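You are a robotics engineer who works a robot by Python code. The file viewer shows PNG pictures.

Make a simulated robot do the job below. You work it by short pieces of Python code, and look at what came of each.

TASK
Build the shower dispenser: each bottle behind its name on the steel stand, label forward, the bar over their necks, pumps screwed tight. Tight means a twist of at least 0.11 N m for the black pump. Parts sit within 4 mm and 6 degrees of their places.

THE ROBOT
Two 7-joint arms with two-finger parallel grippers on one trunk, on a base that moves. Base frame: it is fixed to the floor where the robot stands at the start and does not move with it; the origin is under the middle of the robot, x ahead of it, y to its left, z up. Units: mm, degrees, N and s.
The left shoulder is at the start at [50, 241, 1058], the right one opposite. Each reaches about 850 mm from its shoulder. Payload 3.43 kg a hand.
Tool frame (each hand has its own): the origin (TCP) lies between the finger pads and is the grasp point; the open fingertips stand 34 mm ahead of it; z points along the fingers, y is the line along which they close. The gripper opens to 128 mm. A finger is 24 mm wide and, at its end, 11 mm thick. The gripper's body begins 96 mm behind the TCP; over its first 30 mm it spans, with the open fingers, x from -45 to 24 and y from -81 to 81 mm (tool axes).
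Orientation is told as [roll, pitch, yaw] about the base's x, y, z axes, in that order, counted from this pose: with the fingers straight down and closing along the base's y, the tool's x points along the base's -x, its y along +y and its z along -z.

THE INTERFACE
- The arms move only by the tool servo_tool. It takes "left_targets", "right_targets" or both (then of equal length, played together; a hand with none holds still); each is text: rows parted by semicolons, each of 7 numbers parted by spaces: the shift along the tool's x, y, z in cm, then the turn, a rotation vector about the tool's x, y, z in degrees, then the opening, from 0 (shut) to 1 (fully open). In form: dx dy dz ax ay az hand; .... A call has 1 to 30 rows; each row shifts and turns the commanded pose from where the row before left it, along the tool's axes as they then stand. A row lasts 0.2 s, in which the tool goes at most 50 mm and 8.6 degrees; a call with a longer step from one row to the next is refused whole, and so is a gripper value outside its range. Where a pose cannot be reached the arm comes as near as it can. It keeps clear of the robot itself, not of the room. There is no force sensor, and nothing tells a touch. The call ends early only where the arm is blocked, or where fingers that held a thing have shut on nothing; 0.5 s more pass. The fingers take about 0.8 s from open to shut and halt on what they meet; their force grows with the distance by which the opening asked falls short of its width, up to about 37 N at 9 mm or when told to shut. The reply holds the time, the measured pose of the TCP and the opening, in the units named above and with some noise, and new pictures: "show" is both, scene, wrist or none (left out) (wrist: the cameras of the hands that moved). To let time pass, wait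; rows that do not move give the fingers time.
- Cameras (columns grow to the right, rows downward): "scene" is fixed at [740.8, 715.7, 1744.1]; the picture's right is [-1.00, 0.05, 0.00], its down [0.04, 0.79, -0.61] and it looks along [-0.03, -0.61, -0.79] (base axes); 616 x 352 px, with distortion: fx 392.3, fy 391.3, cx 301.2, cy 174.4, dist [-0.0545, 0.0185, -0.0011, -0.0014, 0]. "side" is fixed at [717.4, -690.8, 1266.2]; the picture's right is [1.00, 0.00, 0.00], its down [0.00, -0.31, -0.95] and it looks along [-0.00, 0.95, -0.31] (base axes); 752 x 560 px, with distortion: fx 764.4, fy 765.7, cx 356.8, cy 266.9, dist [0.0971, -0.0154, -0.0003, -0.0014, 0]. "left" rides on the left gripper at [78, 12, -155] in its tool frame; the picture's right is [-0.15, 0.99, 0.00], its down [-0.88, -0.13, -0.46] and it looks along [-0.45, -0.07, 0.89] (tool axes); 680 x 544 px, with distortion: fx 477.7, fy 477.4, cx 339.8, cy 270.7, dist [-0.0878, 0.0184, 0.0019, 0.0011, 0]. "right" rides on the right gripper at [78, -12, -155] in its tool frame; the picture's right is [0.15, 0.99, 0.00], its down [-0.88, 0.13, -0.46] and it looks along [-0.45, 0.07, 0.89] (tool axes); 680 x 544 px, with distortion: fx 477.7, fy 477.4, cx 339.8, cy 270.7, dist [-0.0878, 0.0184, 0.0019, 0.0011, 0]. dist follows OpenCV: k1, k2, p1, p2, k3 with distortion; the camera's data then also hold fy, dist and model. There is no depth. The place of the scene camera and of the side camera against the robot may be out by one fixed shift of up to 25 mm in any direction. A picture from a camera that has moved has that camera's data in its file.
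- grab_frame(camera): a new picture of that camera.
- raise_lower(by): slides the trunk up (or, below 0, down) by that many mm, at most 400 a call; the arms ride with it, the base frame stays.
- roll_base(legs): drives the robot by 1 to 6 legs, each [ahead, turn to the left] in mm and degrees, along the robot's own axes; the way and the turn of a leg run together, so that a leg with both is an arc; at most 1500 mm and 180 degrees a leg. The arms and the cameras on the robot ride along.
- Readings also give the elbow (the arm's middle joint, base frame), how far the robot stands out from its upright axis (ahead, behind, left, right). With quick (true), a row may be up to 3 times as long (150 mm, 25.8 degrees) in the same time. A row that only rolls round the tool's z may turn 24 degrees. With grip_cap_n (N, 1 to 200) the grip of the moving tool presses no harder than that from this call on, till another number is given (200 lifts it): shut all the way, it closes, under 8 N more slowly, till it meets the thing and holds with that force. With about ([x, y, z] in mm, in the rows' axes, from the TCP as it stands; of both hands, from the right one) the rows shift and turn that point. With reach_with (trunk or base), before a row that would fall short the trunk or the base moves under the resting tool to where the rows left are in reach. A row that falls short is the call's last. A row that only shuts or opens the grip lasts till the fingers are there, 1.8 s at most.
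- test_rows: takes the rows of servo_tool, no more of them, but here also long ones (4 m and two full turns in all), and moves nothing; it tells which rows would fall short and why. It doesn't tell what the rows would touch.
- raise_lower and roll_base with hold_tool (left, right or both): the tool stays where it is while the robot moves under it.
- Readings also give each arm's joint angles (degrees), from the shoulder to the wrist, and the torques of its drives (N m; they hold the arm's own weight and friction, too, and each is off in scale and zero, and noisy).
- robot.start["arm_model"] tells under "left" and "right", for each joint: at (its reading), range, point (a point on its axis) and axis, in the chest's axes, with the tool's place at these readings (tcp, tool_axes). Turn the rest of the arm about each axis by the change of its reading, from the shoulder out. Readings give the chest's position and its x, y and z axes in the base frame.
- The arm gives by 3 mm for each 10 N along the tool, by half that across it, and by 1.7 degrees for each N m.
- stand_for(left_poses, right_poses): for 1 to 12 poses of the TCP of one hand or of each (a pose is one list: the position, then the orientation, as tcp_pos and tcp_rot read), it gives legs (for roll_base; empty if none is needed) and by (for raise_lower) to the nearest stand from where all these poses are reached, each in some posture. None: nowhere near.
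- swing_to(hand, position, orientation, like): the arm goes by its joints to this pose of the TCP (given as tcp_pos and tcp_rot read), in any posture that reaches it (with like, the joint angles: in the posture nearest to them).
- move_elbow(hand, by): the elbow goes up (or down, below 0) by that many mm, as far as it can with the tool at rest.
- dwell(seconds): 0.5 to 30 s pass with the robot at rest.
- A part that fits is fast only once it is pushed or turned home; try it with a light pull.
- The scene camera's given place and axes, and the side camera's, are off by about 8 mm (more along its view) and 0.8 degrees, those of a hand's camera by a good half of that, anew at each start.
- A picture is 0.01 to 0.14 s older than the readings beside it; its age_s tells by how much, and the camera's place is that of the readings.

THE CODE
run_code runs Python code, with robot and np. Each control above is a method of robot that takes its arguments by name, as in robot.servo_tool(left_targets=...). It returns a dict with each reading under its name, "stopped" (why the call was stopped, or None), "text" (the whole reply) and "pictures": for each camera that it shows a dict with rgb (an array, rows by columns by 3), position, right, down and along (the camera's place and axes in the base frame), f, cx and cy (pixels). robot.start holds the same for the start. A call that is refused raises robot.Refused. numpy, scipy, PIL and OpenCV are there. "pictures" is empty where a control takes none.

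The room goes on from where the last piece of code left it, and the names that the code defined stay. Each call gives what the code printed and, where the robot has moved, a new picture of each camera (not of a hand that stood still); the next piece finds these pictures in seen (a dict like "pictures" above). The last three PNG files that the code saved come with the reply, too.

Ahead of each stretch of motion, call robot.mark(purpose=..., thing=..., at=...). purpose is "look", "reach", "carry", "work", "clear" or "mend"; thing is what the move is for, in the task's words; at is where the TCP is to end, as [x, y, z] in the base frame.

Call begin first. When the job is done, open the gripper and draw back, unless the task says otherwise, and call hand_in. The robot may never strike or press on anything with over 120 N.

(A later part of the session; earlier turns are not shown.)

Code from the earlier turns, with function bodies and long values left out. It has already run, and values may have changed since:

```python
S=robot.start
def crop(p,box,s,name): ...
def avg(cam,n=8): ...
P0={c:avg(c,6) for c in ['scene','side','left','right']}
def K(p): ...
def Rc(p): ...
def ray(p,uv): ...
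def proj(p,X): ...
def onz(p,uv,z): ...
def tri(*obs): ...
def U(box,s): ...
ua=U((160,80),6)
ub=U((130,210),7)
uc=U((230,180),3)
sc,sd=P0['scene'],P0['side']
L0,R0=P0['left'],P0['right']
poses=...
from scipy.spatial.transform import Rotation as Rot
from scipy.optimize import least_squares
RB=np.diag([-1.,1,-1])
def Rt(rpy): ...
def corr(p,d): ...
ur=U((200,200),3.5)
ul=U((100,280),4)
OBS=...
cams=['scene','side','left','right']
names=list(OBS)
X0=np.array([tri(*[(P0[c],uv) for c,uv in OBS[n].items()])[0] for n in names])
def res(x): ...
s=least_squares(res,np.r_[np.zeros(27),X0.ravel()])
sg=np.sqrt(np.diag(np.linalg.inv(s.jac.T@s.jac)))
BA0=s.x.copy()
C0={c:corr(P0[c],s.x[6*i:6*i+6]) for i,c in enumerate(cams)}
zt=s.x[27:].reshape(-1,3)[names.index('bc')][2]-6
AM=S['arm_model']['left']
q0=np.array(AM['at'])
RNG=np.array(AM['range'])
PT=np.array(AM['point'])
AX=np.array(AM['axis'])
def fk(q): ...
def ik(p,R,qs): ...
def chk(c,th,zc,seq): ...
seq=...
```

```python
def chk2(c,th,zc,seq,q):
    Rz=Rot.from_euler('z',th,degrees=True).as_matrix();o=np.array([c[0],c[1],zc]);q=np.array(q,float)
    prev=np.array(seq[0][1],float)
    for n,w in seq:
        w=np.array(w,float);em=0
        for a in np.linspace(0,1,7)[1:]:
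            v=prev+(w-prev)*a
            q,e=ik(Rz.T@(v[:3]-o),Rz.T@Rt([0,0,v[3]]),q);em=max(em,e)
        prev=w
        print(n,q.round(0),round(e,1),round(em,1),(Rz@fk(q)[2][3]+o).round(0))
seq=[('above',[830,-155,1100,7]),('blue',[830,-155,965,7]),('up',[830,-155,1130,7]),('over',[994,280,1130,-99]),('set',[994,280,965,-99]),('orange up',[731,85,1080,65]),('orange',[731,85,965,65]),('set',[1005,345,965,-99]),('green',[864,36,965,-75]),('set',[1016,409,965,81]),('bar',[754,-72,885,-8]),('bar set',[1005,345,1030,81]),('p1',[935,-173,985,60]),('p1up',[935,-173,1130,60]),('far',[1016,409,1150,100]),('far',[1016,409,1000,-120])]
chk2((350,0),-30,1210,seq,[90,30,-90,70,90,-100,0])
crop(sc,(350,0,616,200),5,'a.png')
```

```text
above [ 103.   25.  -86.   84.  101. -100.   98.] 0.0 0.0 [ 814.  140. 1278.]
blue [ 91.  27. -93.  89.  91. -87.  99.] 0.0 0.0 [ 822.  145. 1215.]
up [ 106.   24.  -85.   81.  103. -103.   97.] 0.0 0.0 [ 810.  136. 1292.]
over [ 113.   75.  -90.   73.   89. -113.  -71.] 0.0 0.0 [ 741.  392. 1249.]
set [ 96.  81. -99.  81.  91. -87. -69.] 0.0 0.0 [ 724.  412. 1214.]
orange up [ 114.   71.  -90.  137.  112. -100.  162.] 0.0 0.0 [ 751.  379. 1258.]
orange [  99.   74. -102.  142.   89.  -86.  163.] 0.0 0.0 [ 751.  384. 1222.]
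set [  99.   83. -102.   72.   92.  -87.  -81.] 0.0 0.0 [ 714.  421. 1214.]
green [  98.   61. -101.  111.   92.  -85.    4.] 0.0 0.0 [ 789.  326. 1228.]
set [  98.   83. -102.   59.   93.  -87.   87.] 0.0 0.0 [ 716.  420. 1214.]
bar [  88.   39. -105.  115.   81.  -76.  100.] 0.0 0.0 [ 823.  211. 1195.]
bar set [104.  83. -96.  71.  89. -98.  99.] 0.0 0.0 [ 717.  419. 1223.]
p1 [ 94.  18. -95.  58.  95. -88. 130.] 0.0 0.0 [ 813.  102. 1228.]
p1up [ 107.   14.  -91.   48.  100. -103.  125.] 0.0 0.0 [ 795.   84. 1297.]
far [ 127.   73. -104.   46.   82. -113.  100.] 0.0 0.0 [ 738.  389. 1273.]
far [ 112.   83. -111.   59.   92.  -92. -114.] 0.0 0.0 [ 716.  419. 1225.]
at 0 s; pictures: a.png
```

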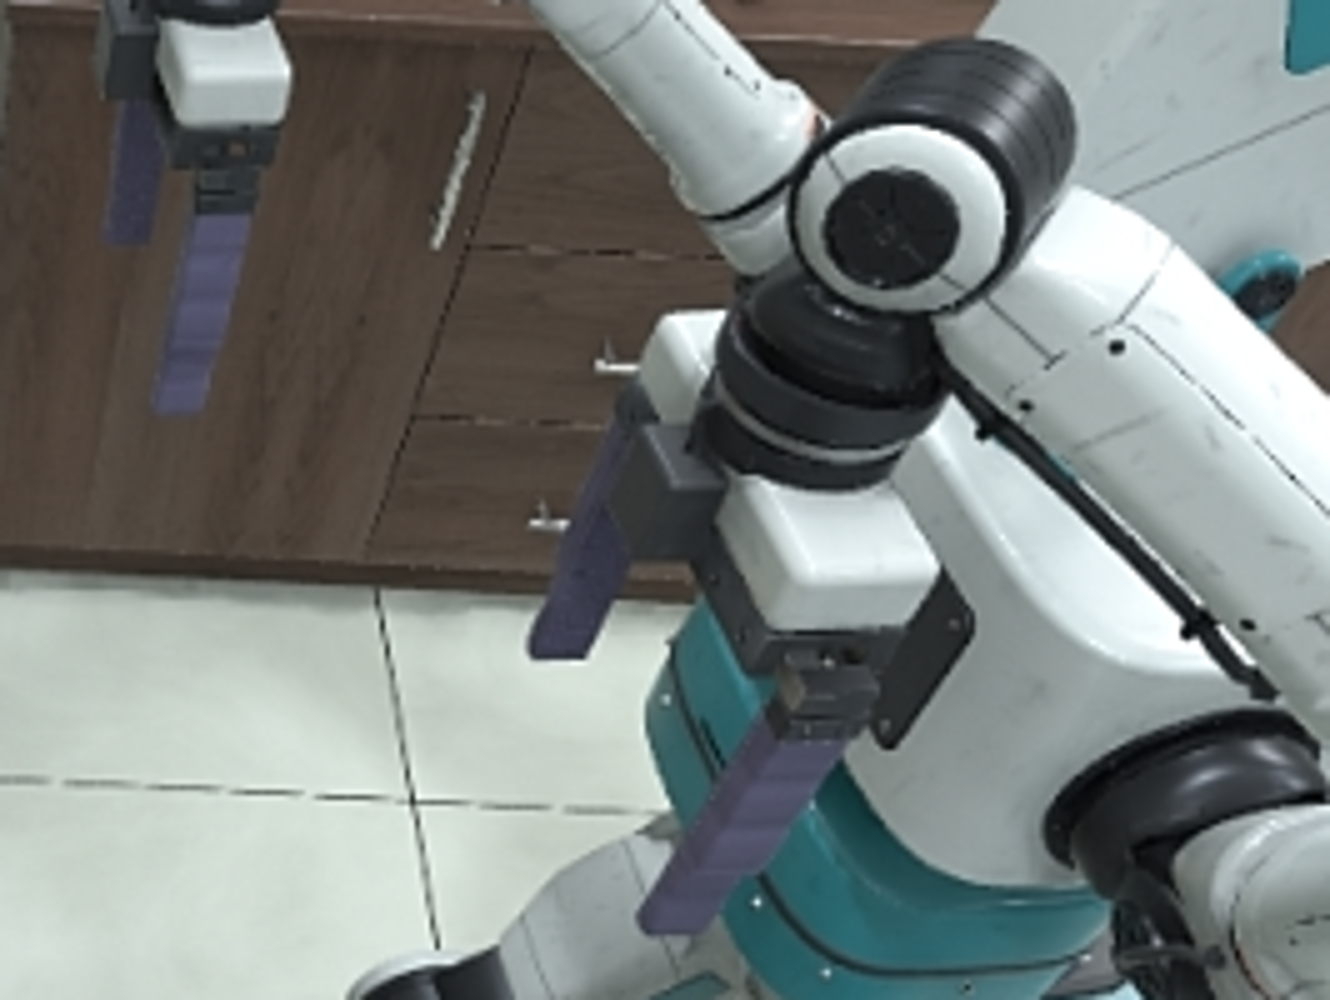

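```python
def ikm(p,R,qs):
    def f(q):
        a,b,_=fk(q); m=np.minimum(q-RNG[:,0],RNG[:,1]-q)
        return np.r_[a-p,np.degrees(Rot.from_matrix(b@R.T).as_rotvec())*5,(q-qs)*0.003,2*np.exp(-m[:6]/10)]
    s=least_squares(f,np.clip(qs,RNG[:,0]+.6,RNG[:,1]-.6),bounds=(RNG[:,0]+.5,RNG[:,1]-.5),max_nfev=40); return s.x,np.linalg.norm(s.fun[:6])
def chk3(sh,th,zc,seq):
    Rz=Rot.from_euler('z',th,degrees=True).as_matrix();q=q0.copy();c=np.array(sh)-(Rz@[50,241,0])[:2];o=np.array([c[0],c[1],zc]);print('c',c.round(0),th,zc)
    prev=np.r_[Rz@np.array(AM['tcp'])+o,th]
    for n,w in seq:
        w=np.array(w,float);em=0
        for a in np.linspace(0,1,4)[1:]:
            v=prev+(w-prev)*a
            q,e=ikm(Rz.T@(v[:3]-o),Rz.T@Rt([0,0,v[3]]),q);em=max(em,e)
        prev=w
        print('  ',n,q.round(0),round(e,1),round(em,1),(Rz@fk(q)[2][3]+o).round(0))
seq=[('blue',[830,-155,950,187]),('over',[994,280,1050,81]),('set',[994,280,950,81]),('orange',[731,85,950,65]),('set',[1005,345,950,261]),('green',[864,36,950,105]),('set',[1016,409,950,261]),('bar',[754,-72,880,172]),('bar set',[1005,345,1030,81]),('p1',[935,-173,975,172]),('p1up',[935,-173,1120,172]),('far',[1016,409,1140,300]),('far',[1016,409,1000,60])]
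chk3((512,180),-60,1160,seq)
chk3((512,180),-55,1190,seq)
chk3((512,180),-70,1160,seq)
for z in (550,650,750): print(onz(C0['scene'],(589,212),z),onz(C0['scene'],(535,222),z))
```

```text
c [278. 103.] -60 1160
   blue [-52. 134.  37.  89. -63.  69.  93.] 0.0 0.0 [ 792.  127. 1284.]
   over [ 35. 121. -49.  75. -63.  88. -76.] 0.0 0.0 [ 711.  381. 1288.]
   set [ 47. 115. -66.  80. -70.  77. -73.] 0.0 0.0 [ 722.  393. 1246.]
   orange [ 53. 109. -52. 141. -81.  82. -20.] 0.1 0.1 [ 738.  383. 1223.]
   set [ 57. 116. -75.  71. -72.  81.  97.] 0.0 0.0 [ 714.  407. 1227.]
   green [ 25.  94. -23. 110. -86.  90.   4.] 0.0 0.0 [ 785.  326. 1182.]
   set [ 50. 115. -78.  57. -62.  78.  82.] 0.0 0.0 [ 720.  398. 1237.]
   bar [ 73.  71. -79. 117. -97.  88.  98.] 0.0 0.0 [ 818.  221. 1128.]
   bar set [ 43. 120. -59.  67. -65.  88. -86.] 0.0 0.0 [ 708.  394. 1270.]
   p1 [-60. 141.  36.  58. -52.  76.  55.] 0.1 0.1 [ 786.   81. 1269.]
   p1up [-58. 143.  57.  41. -64. 101.  52.] 0.1 0.1 [ 773.   71. 1289.]
   far [ 10. 125. -59.  35. -34.  97. 106.] 0.0 0.0 [ 732.  327. 1324.]
   far [  50.  116.  -69.   55.  -67.   87. -118.] 0.0 0.0 [ 716.  399. 1244.]
c [286.  83.] -55 1190
   blue [-57. 139.  39.  89. -63.  65.  93.] 0.0 0.0 [ 793.  118. 1307.]
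   over [ 30. 117. -45.  77. -64.  84. -75.] 0.0 0.0 [ 713.  385. 1309.]
   set [ 37. 111. -61.  80. -69.  72. -73.] 0.0 0.0 [ 727.  389. 1271.]
   orange [ 38. 105. -45. 142. -87.  77. -19.] 0.1 0.1 [ 743.  378. 1251.]
   set [ 50. 110. -72.  71. -71.  76.  96.] 0.0 0.0 [ 718.  404. 1253.]
   green [ 65.  86. -65. 111. -91.  91.   4.] 0.0 0.0 [ 786.  326. 1182.]
   set [ 52. 109. -77.  58. -67.  77.  83.] 0.0 0.0 [ 721.  403. 1245.]
   bar [  71.   65.  -82.  116. -101.   85.   98.] 0.0 0.0 [ 817.  221. 1145.]
   bar set [ 44. 114. -57.  69. -70.  87. -84.] 0.0 0.0 [ 710.  403. 1277.]
   p1 [-64. 145.  37.  59. -51.  73.  55.] 0.1 0.1 [ 788.   78. 1289.]
   p1up [-60. 145.  58.  47. -63.  97.  54.] 0.1 0.1 [ 780.   81. 1311.]
   far [  9. 123. -51.  42. -40.  93. 110.] 0.0 0.0 [ 724.  344. 1347.]
   far [  43.  112.  -66.   57.  -65.   82. -118.] 0.0 0.0 [ 717.  400. 1269.]
c [268. 145.] -70 1160
   blue [-45. 126.  28.  89. -64.  70.  93.] 0.0 0.0 [ 793.  128. 1281.]
   over [ 51. 126. -62.  75. -68.  91. -74.] 0.0 0.0 [ 714.  387. 1274.]
   set [ 65. 123. -80.  80. -75.  81. -72.] 0.0 0.0 [ 721.  400. 1227.]
   orange [ 67. 117. -67. 141. -82.  84. -20.] 0.1 0.1 [ 740.  384. 1216.]
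   set [ 70. 124. -84.  71. -75.  83.  97.] 0.0 0.0 [ 713.  410. 1217.]
   green [ 48. 106. -52. 110. -81.  84.   3.] 0.0 0.0 [ 782.  324. 1215.]
   set [ 64. 123. -89.  57. -66.  80.  83.] 0.0 0.0 [ 718.  402. 1228.]
   bar [ 79.  81. -87. 117. -95.  84.  99.] 0.0 0.0 [ 820.  220. 1148.]
   bar set [ 57. 127. -71.  67. -70.  90. -85.] 0.0 0.0 [ 709.  399. 1258.]
   p1 [-54. 133.  25.  58. -49.  75.  54.] 0.0 0.0 [ 783.   79. 1274.]
   p1up [-51. 136.  43.  41. -59. 100.  51.] 0.0 0.0 [ 769.   70. 1296.]
   far [ 23. 128. -75.  35. -36.  97. 106.] 0.0 0.0 [ 731.  329. 1322.]
   far [  61.  124.  -80.   55.  -69.   88. -118.] 0.0 0.0 [ 715.  401. 1240.]
[-351.73961363   23.27861765  550.        ] [-129.67374109   51.24294794  550.        ]
[-259.42020783   79.6588933   650.        ] [-55.98601537 105.27697177 650.        ]
[-167.10080204  136.03916894  750.        ] [ 17.70171034 159.31099561 750.        ]
at 0 s; pictures: none, as the robot has not moved
```

```python
th=-27;Rz=Rot.from_euler('z',th,degrees=True).as_matrix();o=np.array([356,0,1200.]);print(o+Rz@[50,241,0])
for nm,w,qs in [('blue187',[830,-155,1100,187],[100,25,-70,84,-80,90,98]),('blue7',[830,-155,1100,7],[100,25,-70,84,-80,90,-82]),('blue7flip',[830,-155,1100,7],[100,25,-70,84,100,-90,98]),
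  ('or65',[731,85,1100,65],[100,70,-80,137,-80,90,-20]),('or245flip',[731,85,1100,245],[100,70,-80,137,100,-90,-20]),('gr105',[864,36,1100,105],[100,55,-80,110,-80,90,4]),('gr-75flip',[864,36,1100,-75],[100,55,-80,110,100,-90,4])]:
    p=Rz.T@(np.array(w[:3])-o);q,e=ikm(p,Rz.T@Rt([0,0,w[3]]),np.array(qs,float))
    path=np.array([fk(q0+(q-q0)*a)[0] for a in np.linspace(0,1,21)]);d=(path[-1]-path[0]);d/=np.linalg.norm(d)
    dev=np.linalg.norm(np.cross(path-path[0],d),axis=1)
    print(nm,q.round(0),round(e,1),dev.max().round(0),(path[:,2].min()-path[-1,2]).round(0),(Rz@path[10]+o).round(0))
```

```text
[ 509.96203665  192.03304734 1200.        ]
blue187 [ 119.   18. -108.   81.  -62.   87.   91.] 0.0 298.0 -3.0 [ 924.  200. 1139.]
blue7 [ 119.   18. -109.   81.  -61.   87.  -89.] 0.0 298.0 -3.0 [ 924.  198. 1139.]
blue7flip [ 116.   19. -103.   81.  115.  -90.   93.] 0.0 431.0 0.0 [1134.  284. 1426.]
or65 [ 139.   64. -113.  133.  -60.   93.  -22.] 0.0 222.0 0.0 [ 816.  243. 1192.]
or245flip [ 139.   64. -113.  133.  120.  -93.  -22.] 0.0 249.0 0.0 [ 951.  192. 1531.]
gr105 [ 129.   51. -116.  103.  -66.   90.   -1.] 0.0 261.0 -4.0 [ 880.  261. 1169.]
gr-75flip [ 129.   51. -116.  103.  114.  -90.   -1.] 0.0 394.0 0.0 [1052.  268. 1491.]
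at 0 s; pictures: none, as the robot has not moved
```

```python
robot.mark(purpose="reach",thing="bottles on the cart",at=[736,222,1335])
r=robot.raise_lower(by=142);print(r['text'])
P1={c:avg(c,4) for c in ['scene','left','right']}
crop(P1['scene'],(330,60,616,340),4,'a.png')
```

```text
time: 2.3
left_tcp_pos: [380.2, 222.9, 1333.9]
left_tcp_rot: [0.0, 0.0, 0.0]
left_gripper_width: 127.9
left_joint angles: [-25.3, 146.6, 63.2, 78.8, -41.2, 113.1, -137.1]
left_joint torques: [8.11, 4.56, 3.48, -4.64, 0.23, 0.18, 0.18]
left_elbow: [172.6, 400.7, 1439.3]
right_tcp_pos: [491.7, -126.5, 1293.9]
right_tcp_rot: [-0.1, 0.0, -0.2]
right_gripper_width: 128.0
right_joint angles: [129.7, 14.3, -96.7, 53.4, -59.7, 115.0, -136.3]
right_joint torques: [19.62, 0.53, 5.02, -3.8, 0.09, 0.25, 0.0]
right_elbow: [284.8, -296.9, 1392.1]
trunk travel left (down, up): [-371.0, 30.0]
robot x, y, heading: [0.1, 1.6, -0.2]
stands out: [540.0, 280.0, 470.0, 365.0]
chest position: [0.2, -0.3, 1199.6]
chest axes: [[1.0, 0.0, -0.0002], [0.0, 1.0, 0.0], [0.0002, 0.0, 1.0]]
at 2 s; pictures: scene, right, left, side, a.png
```

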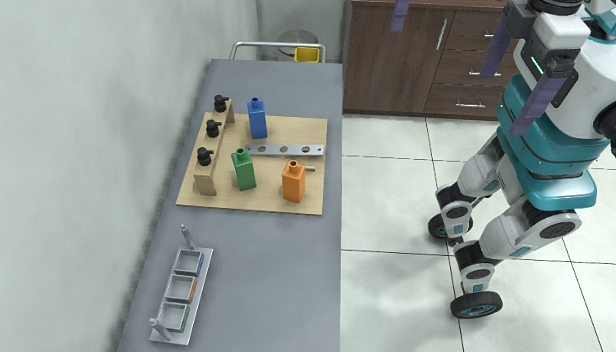

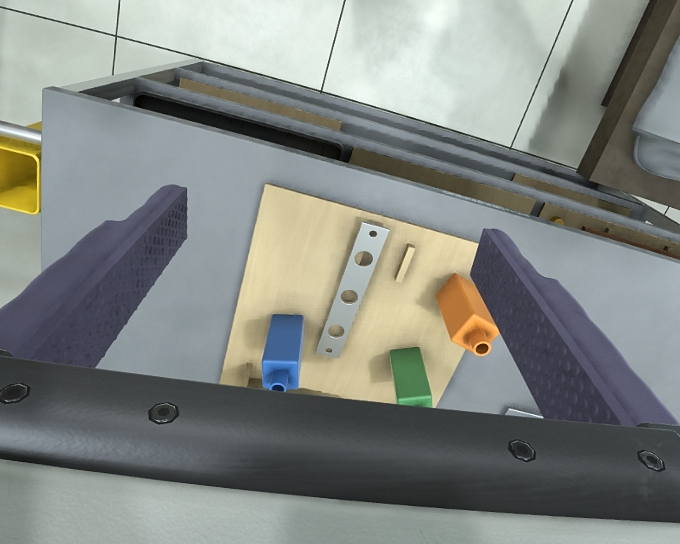

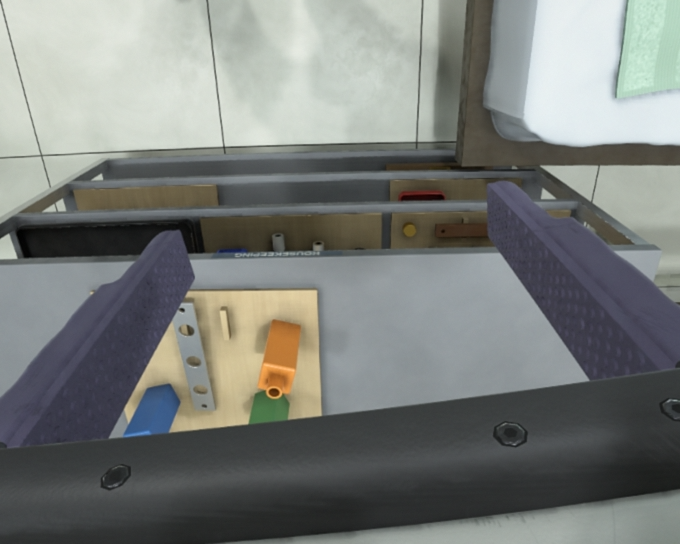

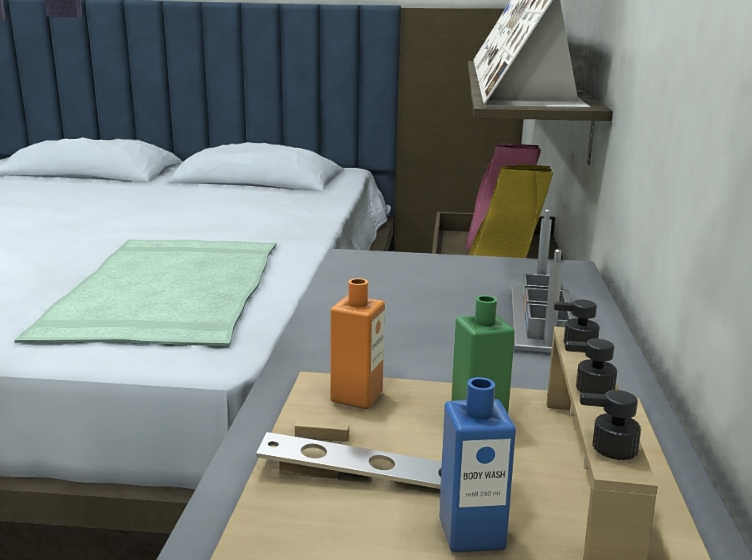

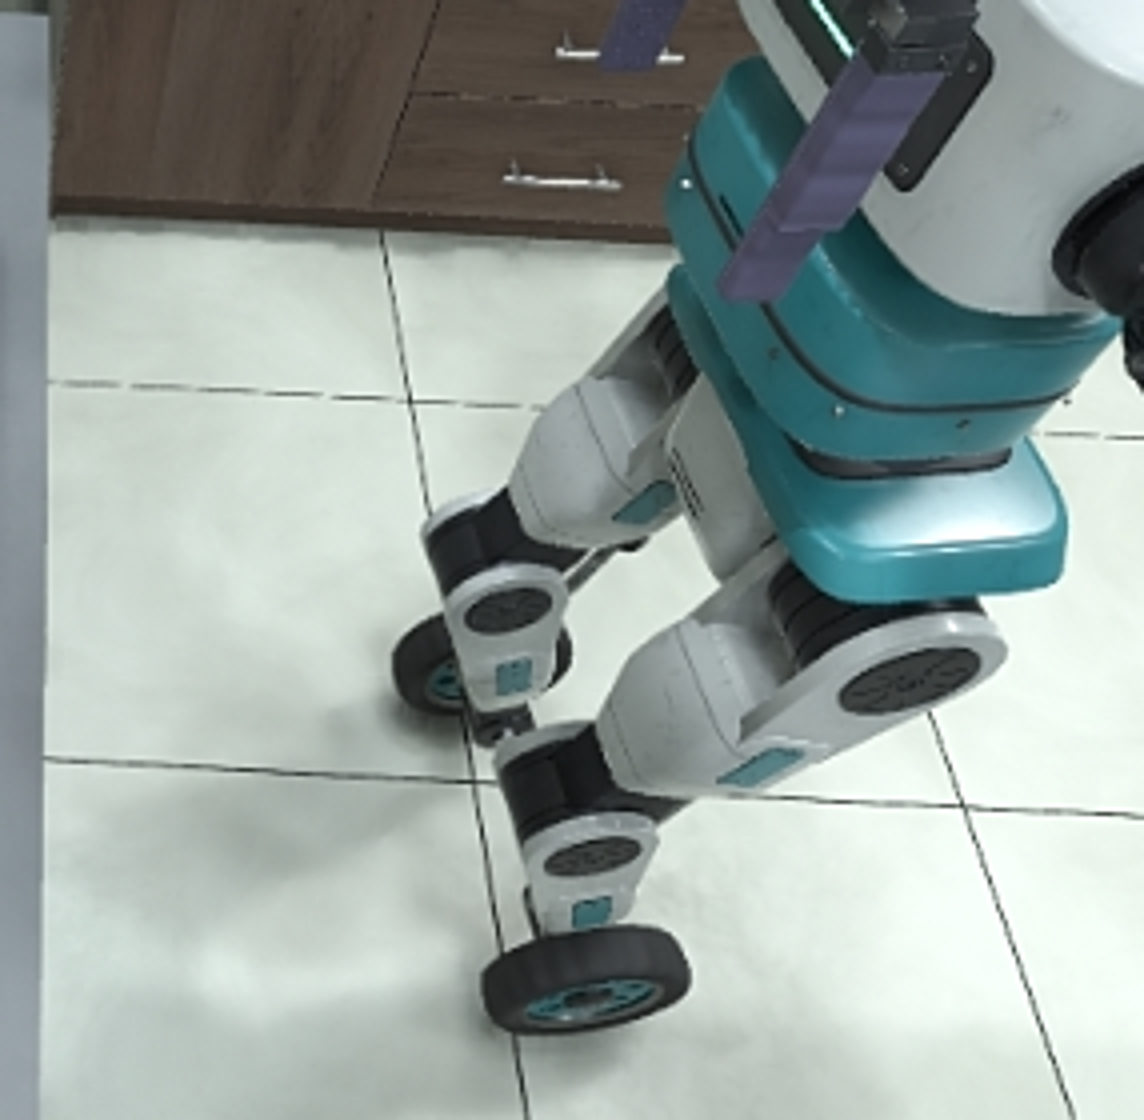

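```python
for z in (350,400,450): print(z,onz(C0['scene'],(454,250),z).round(0),onz(C0['scene'],(461,276),z).round(0),onz(C0['scene'],(435,193),z).round(0),onz(C0['scene'],(441,213),z).round(0))
print(onz(C0['scene'],(450,308),105),onz(C0['scene'],(428,227),105))
for z in (880,920,960):print('waist',onz(C0['scene'],(497,111),z),onz(C0['scene'],(528,160),z))
print('bed corner',tri((P0['left'],(474,183)),(P1['left'],(456,163)),(P1['right'],(577,175)),(P0['right'],(606,187))))
```

```text
350 [104.  47. 350.] [108. 155. 350.] [ 108. -227.  350.] [ 109. -125.  350.]
400 [127.  70. 400.] [131. 174. 400.] [ 131. -194.  400.] [132. -95. 400.]
450 [150.  93. 450.] [154. 194. 450.] [ 154. -161.  450.] [155. -66. 450.]
[ 84.09147031 197.09599892 105.        ] [  81.25504231 -195.51120429  105.        ]
waist [  64.51106879 -179.32646028  880.        ] [ 46.82123911  25.66839277 880.        ]
waist [  96.25956655 -138.73641591  920.        ] [ 79.39073207  56.74450782 920.        ]
waist [128.00806431 -98.14637154 960.        ] [111.96022502  87.82062287 960.        ]
bed corner (array([631.3, 472.5, 349.1]), [11.0, 1.3, 2.5, 12.8])
at 2 s; pictures: none, as the robot has not moved
```

```python
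r=robot.roll_base(legs=[[346,0]]);print(r['text'])
P2={c:avg(c,6) for c in ['scene','left','right','side']}
```

```text
time: 8.7
left_tcp_pos: [678.7, 224.1, 1335.3]
left_tcp_rot: [0.0, 0.0, 0.1]
left_gripper_width: 127.9
left_joint angles: [-25.3, 146.7, 63.3, 78.7, -41.2, 113.2, -137.1]
left_joint torques: [8.32, 4.01, 3.17, -4.29, 0.15, 0.1, 0.27]
left_elbow: [469.7, 398.3, 1438.1]
right_tcp_pos: [792.3, -125.8, 1293.4]
right_tcp_rot: [-0.1, 0.0, -0.1]
right_gripper_width: 128.0
right_joint angles: [129.8, 14.2, -96.7, 53.1, -59.7, 115.1, -136.5]
right_joint torques: [19.07, 0.92, 4.82, -3.38, 0.0, 0.16, 0.07]
right_elbow: [584.2, -294.1, 1393.4]
trunk travel left (down, up): [-371.0, 30.0]
robot x, y, heading: [299.4, 2.9, 0.2]
stands out: [540.0, 280.0, 470.0, 364.0]
chest position: [299.7, 0.1, 1199.0]
chest axes: [[1.0, 0.0015, 0.0], [-0.0015, 1.0, 0.0], [0.0, 0.0, 1.0]]
stopped in leg 1: the robot was blocked (the scanner: something stands in the base's way); the commanded pose is now the measured one
at 9 s; pictures: scene, right, left, side
```

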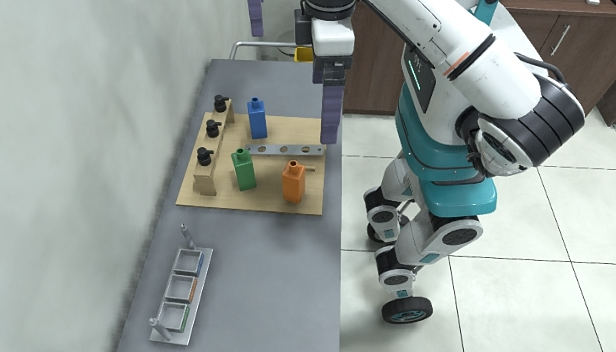

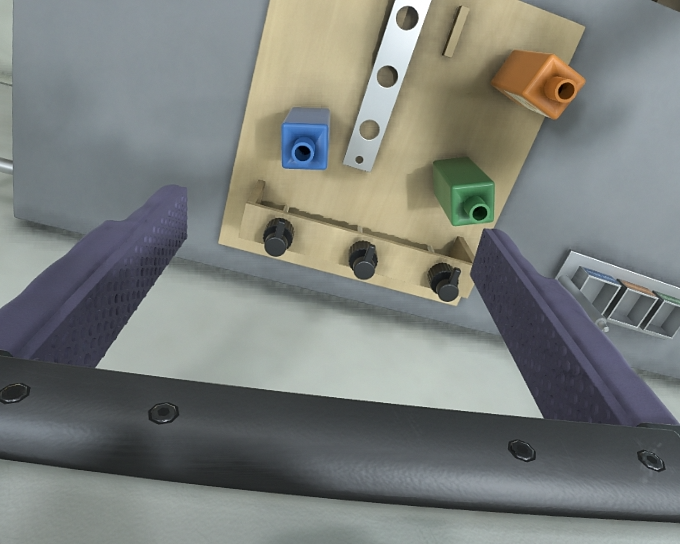

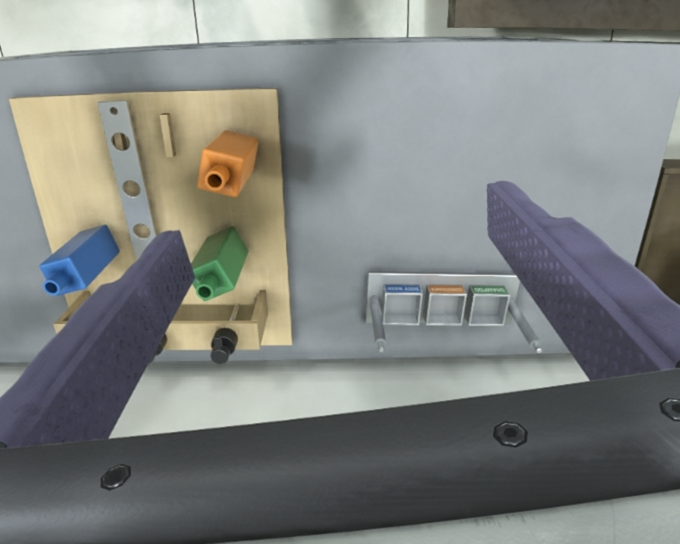

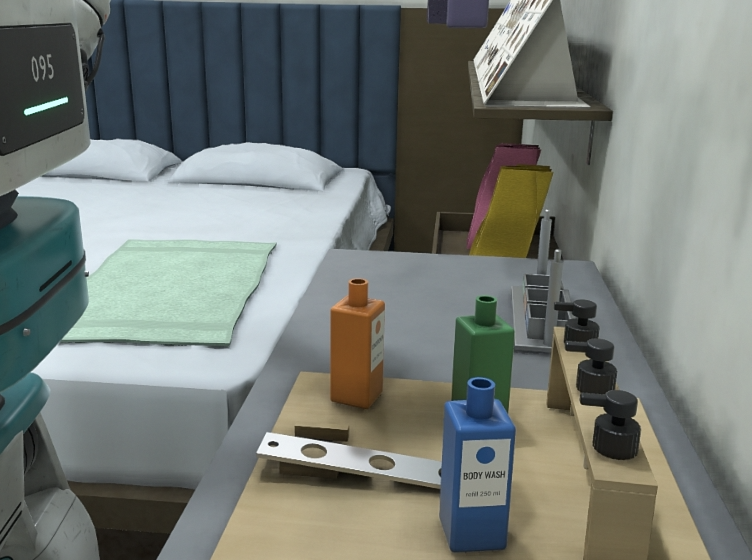

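```python
crop(P2['left'],(355,260,555,370),7,'a.png')
crop(P2['left'],(0,80,310,370),4,'b.png')
crop(P2['right'],(210,0,600,310),3.5,'c.png')
```

```text
at 9 s; pictures: a.png, b.png, c.png
```

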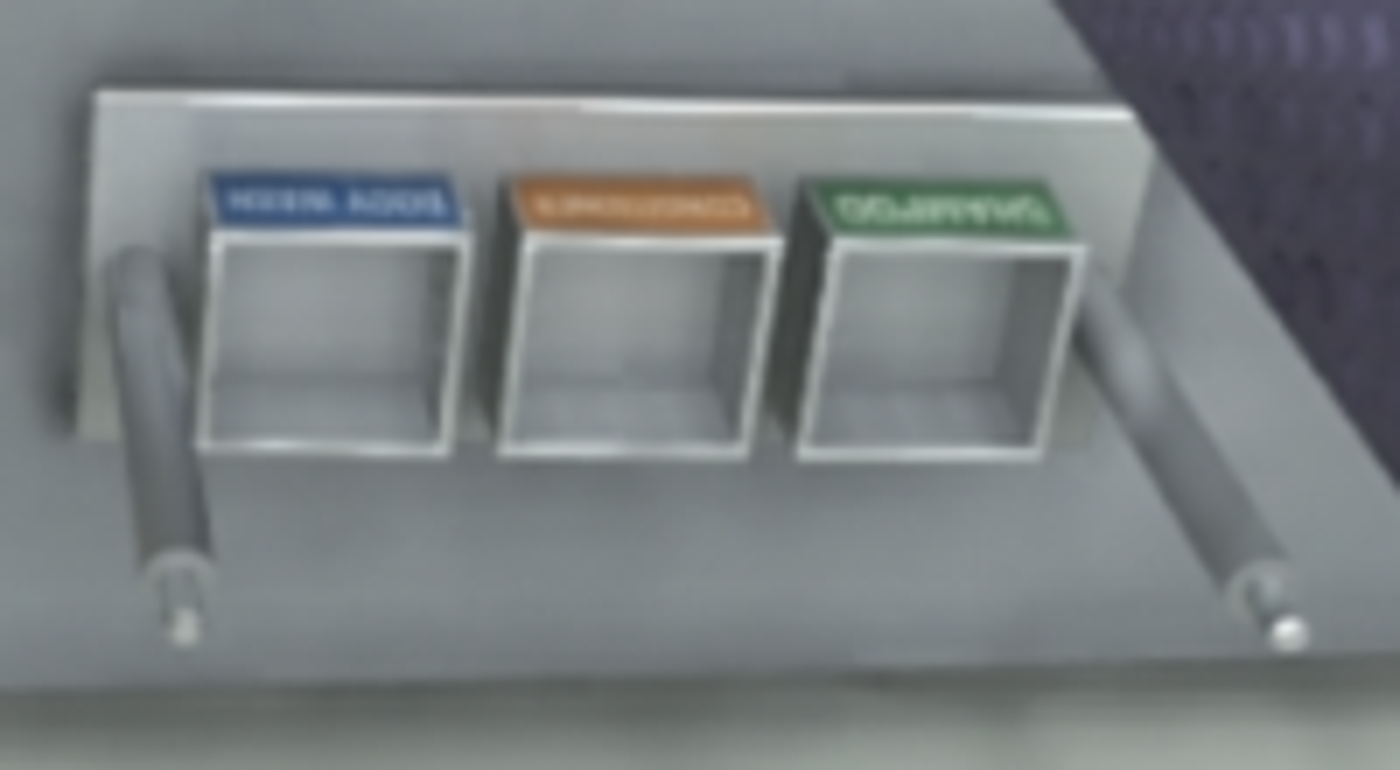

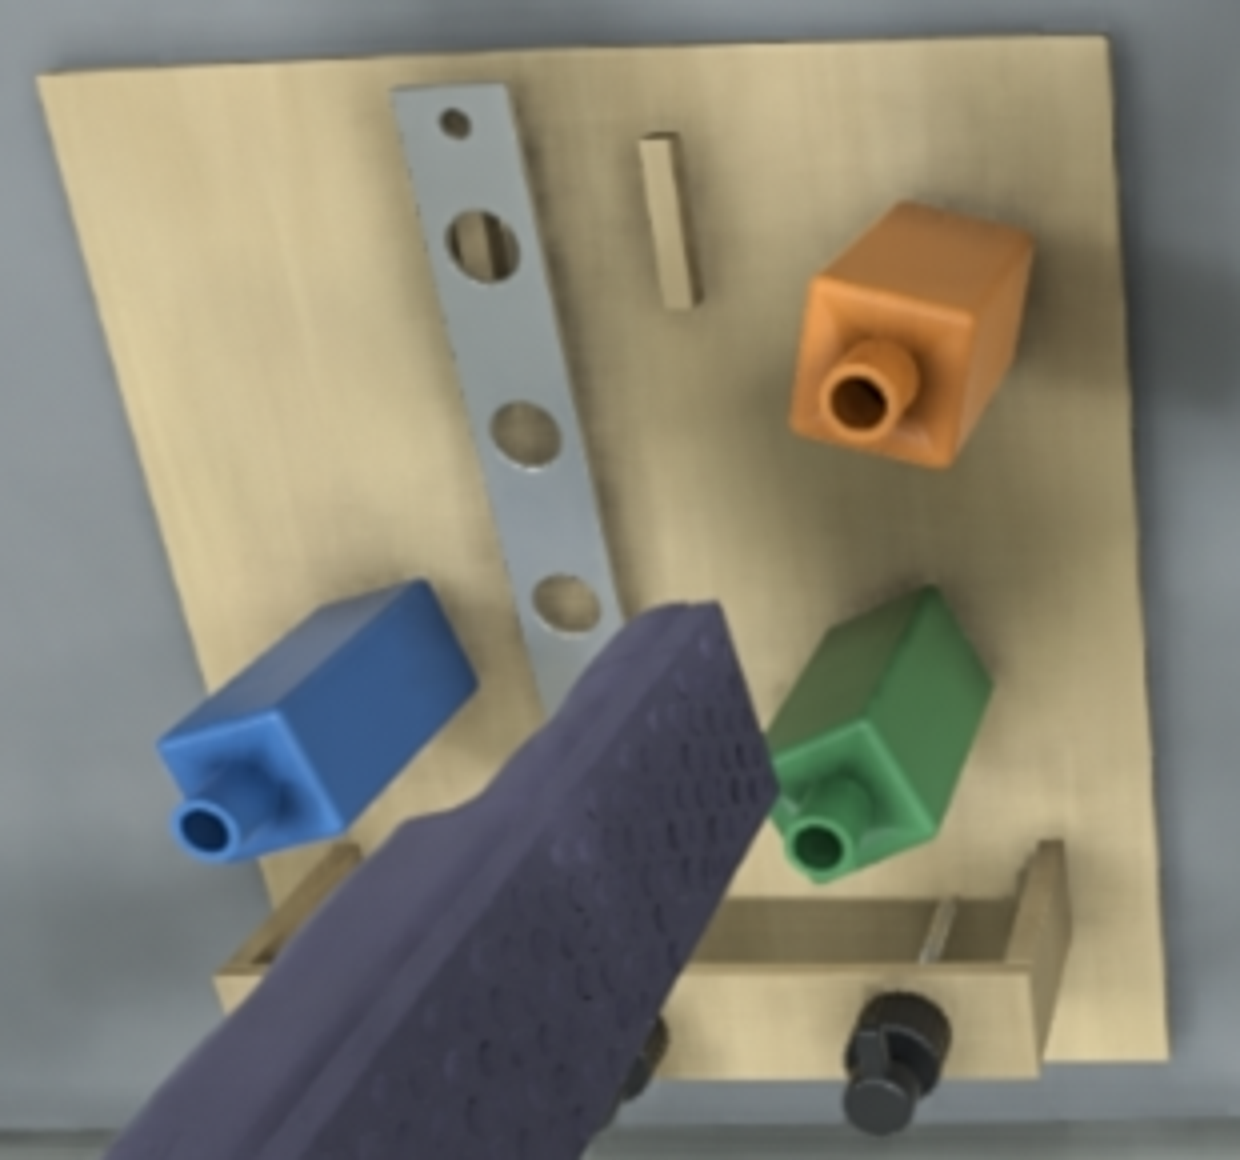

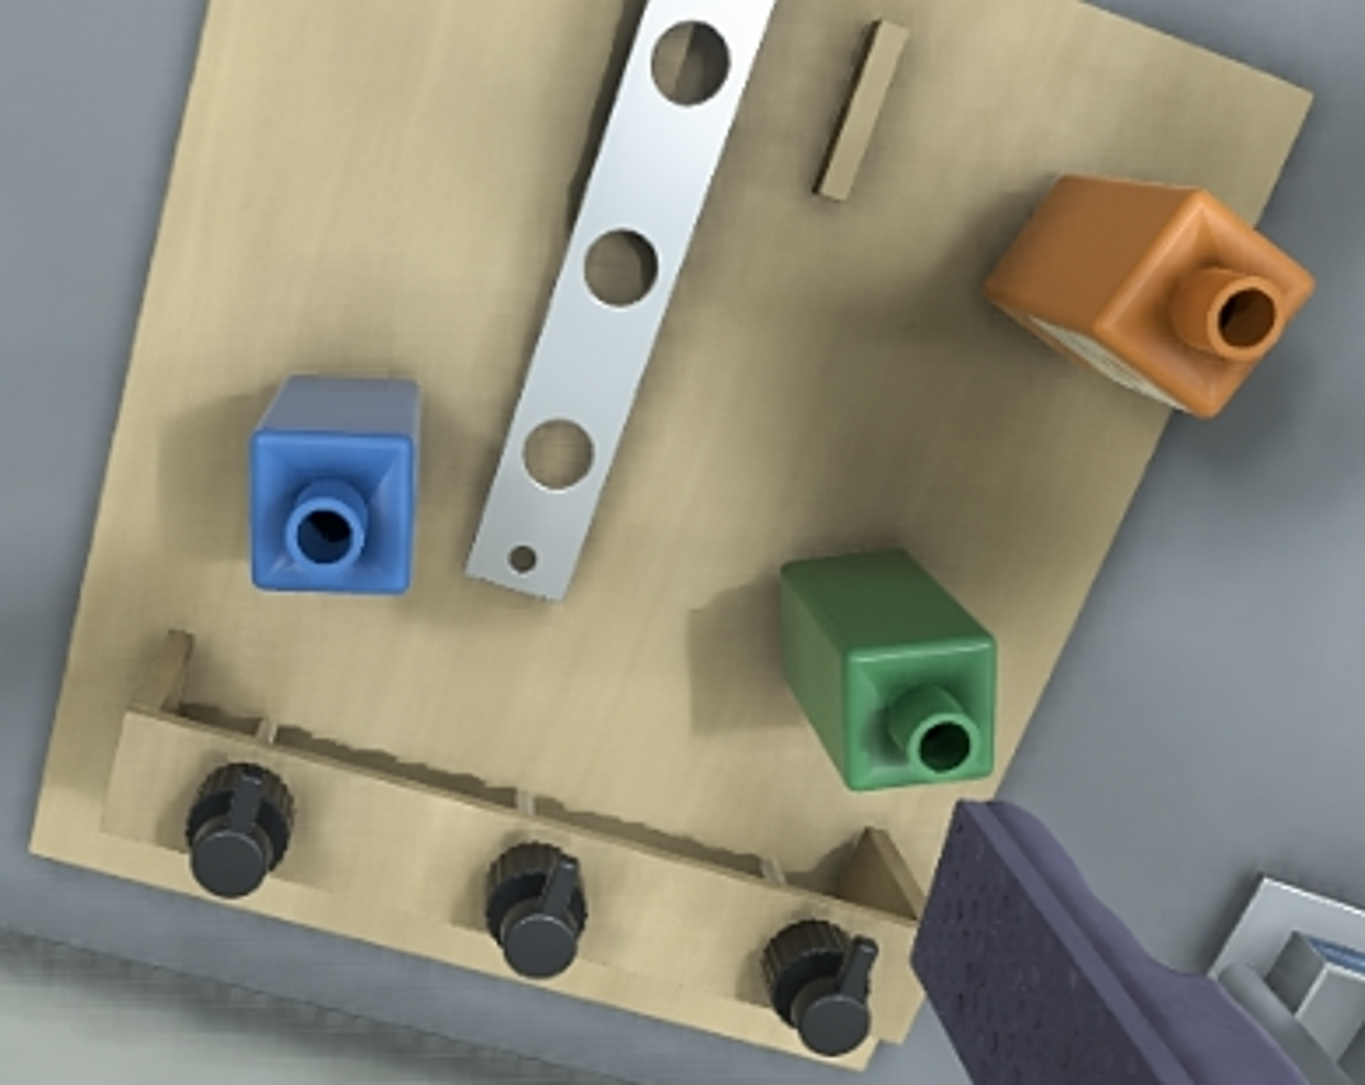

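```python
V={'scene':('scene',P0['scene']),'side':('side',P0['side']),'left':('left',P0['left']),'right':('right',P0['right']),'L2':('left',P2['left']),'R2':('right',P2['right'])}
def add(v,u,d):
    for n,xy in d.items(): OBS.setdefault(n,{})[v]=u(*xy)
add('L2',U((355,260),7),{'sc1':(96,98),'postN':(184,628),'postF':(1290,634),'k0fr':(216,238),'k0fl':(465,238),'k0br':(203,446),'k0bl':(444,450),'k1fr':(529,240),'k1fl':(776,243),'k1br':(504,451),'k1bl':(743,454),'k2fr':(836,246),'k2fl':(1079,249),'k2br':(803,455),'k2bl':(1037,457)})
add('scene',ub,{'k0fr':(502,293),'k0fl':(466,434),'k0br':(354,277),'k0bl':(305,414),'k1fr':(453,470),'k1fl':(412,626),'k1br':(294,452),'k1bl':(243,606),'k2fr':(400,662),'k2fl':(353,837),'k2br':(231,645)})
add('L2',U((0,80),4),{'bc':(1107,38),'bc2':(37,77),'bc3':(1169,1059),'bh':(456,123),'bh1':(483,247),'bh2':(526,435),'bh3':(566,604),'barc1':(507,85),'barc2':(392,91),'rib1':(641,139),'rib2':(667,309),'orange':(858,402),'blue':(205,829),'green':(818,848),'p3':(879,1105),'rk1':(215,976),'rk2':(1031,973),'rk3':(1039,1078)})
add('R2',U((210,0),3.5),{'bc':(1313,95),'bc3':(863,1072),'bc4':(29,851),'bh1':(690,63),'bh2':(620,268),'bh3':(559,455),'bh4':(522,559),'barc3':(559,602),'barc4':(466,574),'rib1':(880,20),'rib2':(818,193),'orange':(1247,317),'blue':(324,535),'green':(945,748),'p1':(227,862),'p2':(540,945),'p3':(835,1024),'rk1':(127,709),'rk4':(102,830),'rk3':(905,1044),'sc1':(1263,877)})
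add('scene',ua,{'bc3':(95,744),'bc4':(272,194),'bh3':(611,413),'bh4':(533,414),'rk1':(424,114),'rk2':(303,572),'rk3':(200,568)})
add('side',uc,{'rk1':(1090,901),'rk4':(1281,916),'rk2':(973,442)})
from scipy.sparse import lil_matrix
CAL={};XP={}
def ba(verbose=True,extra=None):
    global CAL,XP,VD,BAS
    names=[n for n in OBS if len(OBS[n])>=2]; vs=[v for v in V if V[v][0] in('left','right')]
    X0=np.array([XP[n] if n in XP else tri(*[(V[c][1],uv) for c,uv in OBS[n].items()])[0] for n in names])
    n0=27+6*len(vs)
    idx={v:[i for i,n in enumerate(names) if v in OBS[n]] for v in V}
    uv={v:np.array([OBS[names[i]][v] for i in idx[v]]) for v in V}
    def cam(x,v):
        c,p=V[v];i=cams.index(c);d=x[6*i:6*i+6].copy()
        if v in vs: j=27+6*vs.index(v);d=d+x[j:j+6]
        q=corr(p,d)
        if i<2:q['position']=q['position']+x[24:27]
        return q
    def res(x):
        X=x[n0:].reshape(-1,3)
        r=[((proj(cam(x,v),X[idx[v]])-uv[v])/0.4).ravel() for v in V if idx[v]]
        r+=[x[:12]/np.tile([5,5,8,.5,.5,.5],2),x[12:24]/np.tile([3,3,4,.3,.3,.3],2),x[24:27]/12,x[27:n0]/np.tile([.3,.3,.3,.04,.04,.04],len(vs))]
        if extra: r.append(extra(x,dict(zip(names,X))))
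        return np.concatenate(r)
    s=least_squares(res,np.r_[BA0[:27],np.zeros(n0-27),X0.ravel()],loss='soft_l1',f_scale=2);x=s.x;BAS=s
    sg=np.sqrt(np.diag(np.linalg.inv(s.jac.T@s.jac)))
    CAL={c:x[6*i:6*i+6] for i,c in enumerate(cams)};CAL['sh']=x[24:27];XP=dict(zip(names,x[n0:].reshape(-1,3)))
    VD={v:cam(x,v) for v in V}
    print('cost',round(s.cost,1),len(s.fun)-len(x));print(x[:24].reshape(4,6).round(2),x[24:27].round(1),'sig left',sg[12:18].round(2))
    for v in V:
        if not idx[v]: continue
        e=np.linalg.norm(proj(VD[v],x[n0:].reshape(-1,3)[idx[v]])-uv[v],axis=1)
        print(v,e.mean().round(2),[(names[i],round(float(a),1)) for i,a in zip(idx[v],e) if a>1], x[27+6*vs.index(v):33+6*vs.index(v)].round(2) if v in vs else '')
    if verbose:
        for n,e in zip(names,sg[n0:].reshape(-1,3)): print(n,XP[n].round(1),e.round(1))
def cal(p,c):
    q=corr(p,CAL[c])
    if c in('scene','side'): q['position']=q['position']+CAL['sh']
    return q
def level(x,X):
    r=[]
    for g in (['bc','bc2','bc3','bc4'],['blue','green','orange'],['p1','p2','p3'],['postN','postF'],[n for n in X if n[0]=='k'],['rk1','rk2','rk3','rk4']):
        z=np.array([X[n][2] for n in g]);r+=list((z-z.mean())/0.3)
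    return np.array(r)
ba(extra=level)
```

```text
cost 48.9 157
[[-2.43 -4.17 11.87 -0.46  0.53  0.85]
 [-1.6  -1.99  6.29 -0.58  0.55 -0.58]
 [ 1.16 -1.    4.36 -0.02  0.05  0.45]
 [-0.08  0.53 -4.28  0.07  0.08  0.22]] [  3.  -19.9   3.2] sig left [2.3  2.27 3.36 0.13 0.13 0.1 ]
scene 0.29 [('rk2', 1.0)] 
side 0.21 [] 
left 0.36 [] [-0.18 -0.01 -0.04 -0.   -0.04  0.02]
right 0.26 [] [-0.03 -0.03 -0.04 -0.   -0.01 -0.  ]
L2 0.27 [] [ 0.19  0.    0.06 -0.    0.04 -0.02]
R2 0.24 [] [0.03 0.03 0.01 0.   0.01 0.  ]
blue [ 823.3 -155.2  989.8] [2.7 2.4 3.2]
green [858.8  33.2 989.7] [2.7 2.4 3.2]
orange [726.9  82.1 989.9] [2.6 2.4 3.2]
postN [983.2 234.  980.1] [2.8 2.6 3.3]
postF [1019.2  442.3  980. ] [2.9 2.8 3.3]
p1 [ 927.4 -173.4  988.9] [2.7 2.5 3.3]
p2 [941.7 -74.5 988.7] [2.7 2.5 3.3]
p3 [956.2  24.4 988.7] [2.7 2.5 3.3]
bh [646.  -57.7 873.3] [2.7 2.4 3.3]
bh1 [685.3 -63.5 870.2] [2.7 2.4 3.3]
bh2 [750.  -73.2 864.2] [2.7 2.5 3.3]
bc [658.1 148.2 847.7] [2.7 2.5 3.3]
bc2 [ 606.5 -206.1  847.7] [2.7 2.5 3.3]
sc1 [938.7 230.5 848.5] [2.8 2.7 3.4]
sc2 [979.  458.9 849.4] [3.  2.9 3.5]
barc1 [637.8 -37.4 873.3] [2.7 2.4 3.3]
barc2 [632.4 -74.3 873.1] [2.7 2.4 3.3]
rib1 [662.5  -4.8 861.4] [2.7 2.4 3.3]
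rib2 [717.  -12.3 861.5] [2.7 2.4 3.3]
k0fr [959.9 251.7 879.2] [2.9 2.7 3.4]
k0fl [967.9 303.5 879.3] [2.9 2.7 3.4]
k0br [1011.4  243.2  879.2] [2.9 2.7 3.4]
k0bl [1021.2  294.6  879.3] [3.  2.8 3.4]
k1fr [970.6 316.6 879.3] [2.9 2.7 3.4]
k1fl [979.3 368.6 879.3] [2.9 2.8 3.4]
k1br [1023.4  307.7  879.3] [3.  2.8 3.4]
k1bl [1032.8  359.7  879.2] [3.  2.8 3.4]
k2fr [981.9 381.  879.3] [2.9 2.8 3.4]
k2fl [991.  433.5 879.2] [3.  2.8 3.4]
k2br [1035.1  372.7  879.3] [3.  2.8 3.4]
bc3 [1050.7   90.3  847.8] [3.  2.7 3.3]
bh3 [814.5 -82.6 859.6] [2.7 2.5 3.5]
rk1 [ 899.  -213.9  942.5] [2.7 2.6 3.3]
rk2 [941.7  71.9 942.7] [2.7 2.6 3.3]
rk3 [984.5  66.  942.9] [2.8 2.6 3.3]
bc4 [ 998.6 -263.4  847.7] [3.  2.8 3.3]
bh4 [854.2 -89.  854.8] [2.8 2.6 3.7]
rk4 [ 942.5 -219.4  942.8] [2.7 2.6 3.3]
at 9 s; pictures: none, as the robot has not moved
```

```python
u=U((210,0),3.5)
def edge(p,u,a,b,z):
    A,B=onz(p,u(*a),z),onz(p,u(*b),z);d=B-A;return A,B,np.degrees(np.arctan2(d[1],d[0]))
for n,es in {'blue':[((250,445),(251,575)),((265,590),(398,595)),((411,580),(416,450)),((400,434),(265,429))],'green':[((843,665),(846,778)),((860,791),(980,779)),((994,765),(996,655)),((985,641),(858,650))],'orange':[((1190,198),(1097,322)),((1105,342),(1198,415)),((1220,411),(1310,293)),((1308,275),(1210,195))]}.items():
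    for a,b in es:
        A,B,an=edge(VD['R2'],u,a,b,960);d=(B-A)[:2];d/=np.linalg.norm(d);c=(XP[n]-A)[:2]
        print(n,round(an%90,1),round(abs(d[0]*c[1]-d[1]*c[0]),1))
for n,a,b,z in [('neck out',(285,535),(364,537),989.8),('neck in',(297,535),(351,536),989.8),('hole',(584,268),(657,268),864),('small',(509,559),(536,559),855),('collar',(484,897),(587,905),960),('head',(190,862),(265,864),988)]:
    A,B,_=edge(VD['R2'],u,a,b,z);print(n,np.linalg.norm(A-B))
def zat(p,uv,xy):
    o,d=ray(p,uv);t=np.dot(np.array(xy)-o[:2],d[:2])/np.dot(d[:2],d[:2]);return o+t*d
for n,uv,xy in [('tube1 tip',(1068,862),XP['p1'][:2]),('tube2 tip',(1068,862),XP['p2'][:2]),('tube3 tip',(1026,702),XP['p3'][:2]),('collar bottom front',(1160,836),XP['p1'][:2]-[6,16]),('collar top front',(1163,763),XP['p1'][:2]-[6,16]),('head bottom front',(1172,714),XP['p1'][:2]-[4.5,11.5]),('neck base',(750,716),XP['blue'][:2]-[2,11]),('post shoulder',(982,245),XP['postN'][:2]-[2,7])]:
    print(n,zat(VD['side'],uc(*uv),xy).round(1))
seq=[('or up',[727,82,1080,65]),('orange',[727,82,955,65]),('over',[1001,338,1020,260]),('set',[1001,338,955,260]),('blue',[823,-155,955,190]),('set',[990,273,955,80]),('green',[859,33,955,105]),('set',[1013,403,955,260]),('bar',[750,-73,885,172]),('bar set',[1001,338,1030,80]),('p1',[927,-173,978,172]),('p1up',[927,-173,1100,172]),('far',[1013,403,1125,340]),('far',[1013,403,1005,40])]
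chk2((299.5,1),-42,1199,seq,[100,80,-80,135,-80,90,-20])
```

```text
blue 5.9 23.8
blue 5.8 24.3
blue 5.5 24.2
blue 5.9 23.4
green 15.5 23.5
green 14.7 24.1
green 15.2 23.8
green 12.9 22.1
orange 66.1 22.2
orange 65.5 23.6
orange 67.2 24.6
orange 66.1 23.4
neck out 21.985344856981072
neck in 15.026325451148697
hole 24.29349245302172
small 9.749412942661694
collar 33.86577869010002
head 22.92926869598605
tube1 tip [ 909.  -166.9  922.5]
tube2 tip [941.7 -74.5 862.8]
tube3 tip [955.8  24.5 863.2]
collar bottom front [ 923.1 -190.1  945.6]
collar top front [ 921.8 -189.6  966.1]
head bottom front [ 924.1 -185.4  977.6]
neck base [ 822.1 -166.3  964.2]
post shoulder [981.9 226.8 967.7]
or up [104.  89. -76. 136. -68. 109. -23.] 0.0 0.0 [ 721.  363. 1210.]
orange [ 90.  95. -92. 142. -92.  89. -26.] 0.0 0.0 [ 701.  381. 1198.]
over [ 94.  93. -82.  63. -96. 101.  91.] 0.0 0.0 [ 708.  376. 1202.]
set [ 88.  94. -90.  64. -89.  88.  92.] 0.0 0.0 [ 703.  380. 1199.]
blue [ 89.  45. -90.  94. -91.  89. 101.] 0.0 0.0 [ 809.  145. 1195.]
set [ 89.  93. -90.  75. -90.  88. -76.] 0.0 0.0 [ 708.  376. 1199.]
green [ 89.  79. -90. 111. -91.  89.  -1.] 0.0 0.0 [ 758.  316. 1197.]
set [ 89.  92. -91.  47. -89.  88.  77.] 0.0 0.0 [ 714.  370. 1199.]
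bar [  83.   59.  -97.  119. -100.   80.   95.] 0.0 0.0 [ 799.  219. 1174.]
bar set [ 96.  93. -82.  62. -97. 103. -89.] 0.0 0.0 [ 709.  374. 1203.]
p1 [ 90.  37. -86.  65. -92.  93.  62.] 0.0 0.0 [ 805.  101. 1199.]
p1up [101.  34. -84.  58. -88. 106.  59.] 0.0 0.0 [ 797.   86. 1255.]
far [ 155.   76. -140.   32.  -96.  108.  150.] 0.0 0.0 [ 735.  335. 1270.]
far [ 158.   91. -144.   46. -101.   99. -143.] 0.0 0.0 [ 718.  366. 1197.]
at 9 s; pictures: none, as the robot has not moved
```

```python
robot.mark(purpose="reach",thing="bottles on the cart",at=[730,-88,1335])
r=robot.roll_base(legs=[[0,-42]]);print(r['text'])
P3={c:avg(c,6) for c in ['left','right']}
```

```text
time: 11.1
left_tcp_pos: [731.5, -87.9, 1334.6]
left_tcp_rot: [-0.1, 0.0, -41.9]
left_gripper_width: 127.9
left_joint angles: [-25.3, 146.6, 63.2, 78.8, -41.2, 113.2, -137.2]
left_joint torques: [8.51, 3.78, 3.33, -4.09, 0.18, -0.03, 0.24]
left_elbow: [692.6, 179.3, 1438.2]
right_tcp_pos: [580.5, -422.8, 1293.1]
right_tcp_rot: [0.0, 0.0, -42.0]
right_gripper_width: 128.0
right_joint angles: [129.7, 14.2, -96.7, 53.1, -59.8, 115.1, -136.5]
right_joint torques: [19.05, 0.83, 4.44, -3.47, -0.03, 0.27, 0.07]
right_elbow: [311.0, -411.2, 1392.5]
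trunk travel left (down, up): [-371.0, 30.0]
robot x, y, heading: [296.1, -2.8, -42.0]
stands out: [540.0, 280.0, 471.0, 364.0]
chest position: [300.0, 0.5, 1199.0]
chest axes: [[0.743, -0.6693, 0.0], [0.6693, 0.743, -0.0005], [0.0003, 0.0004, 1.0]]
at 11 s; pictures: scene, right, left, side
```

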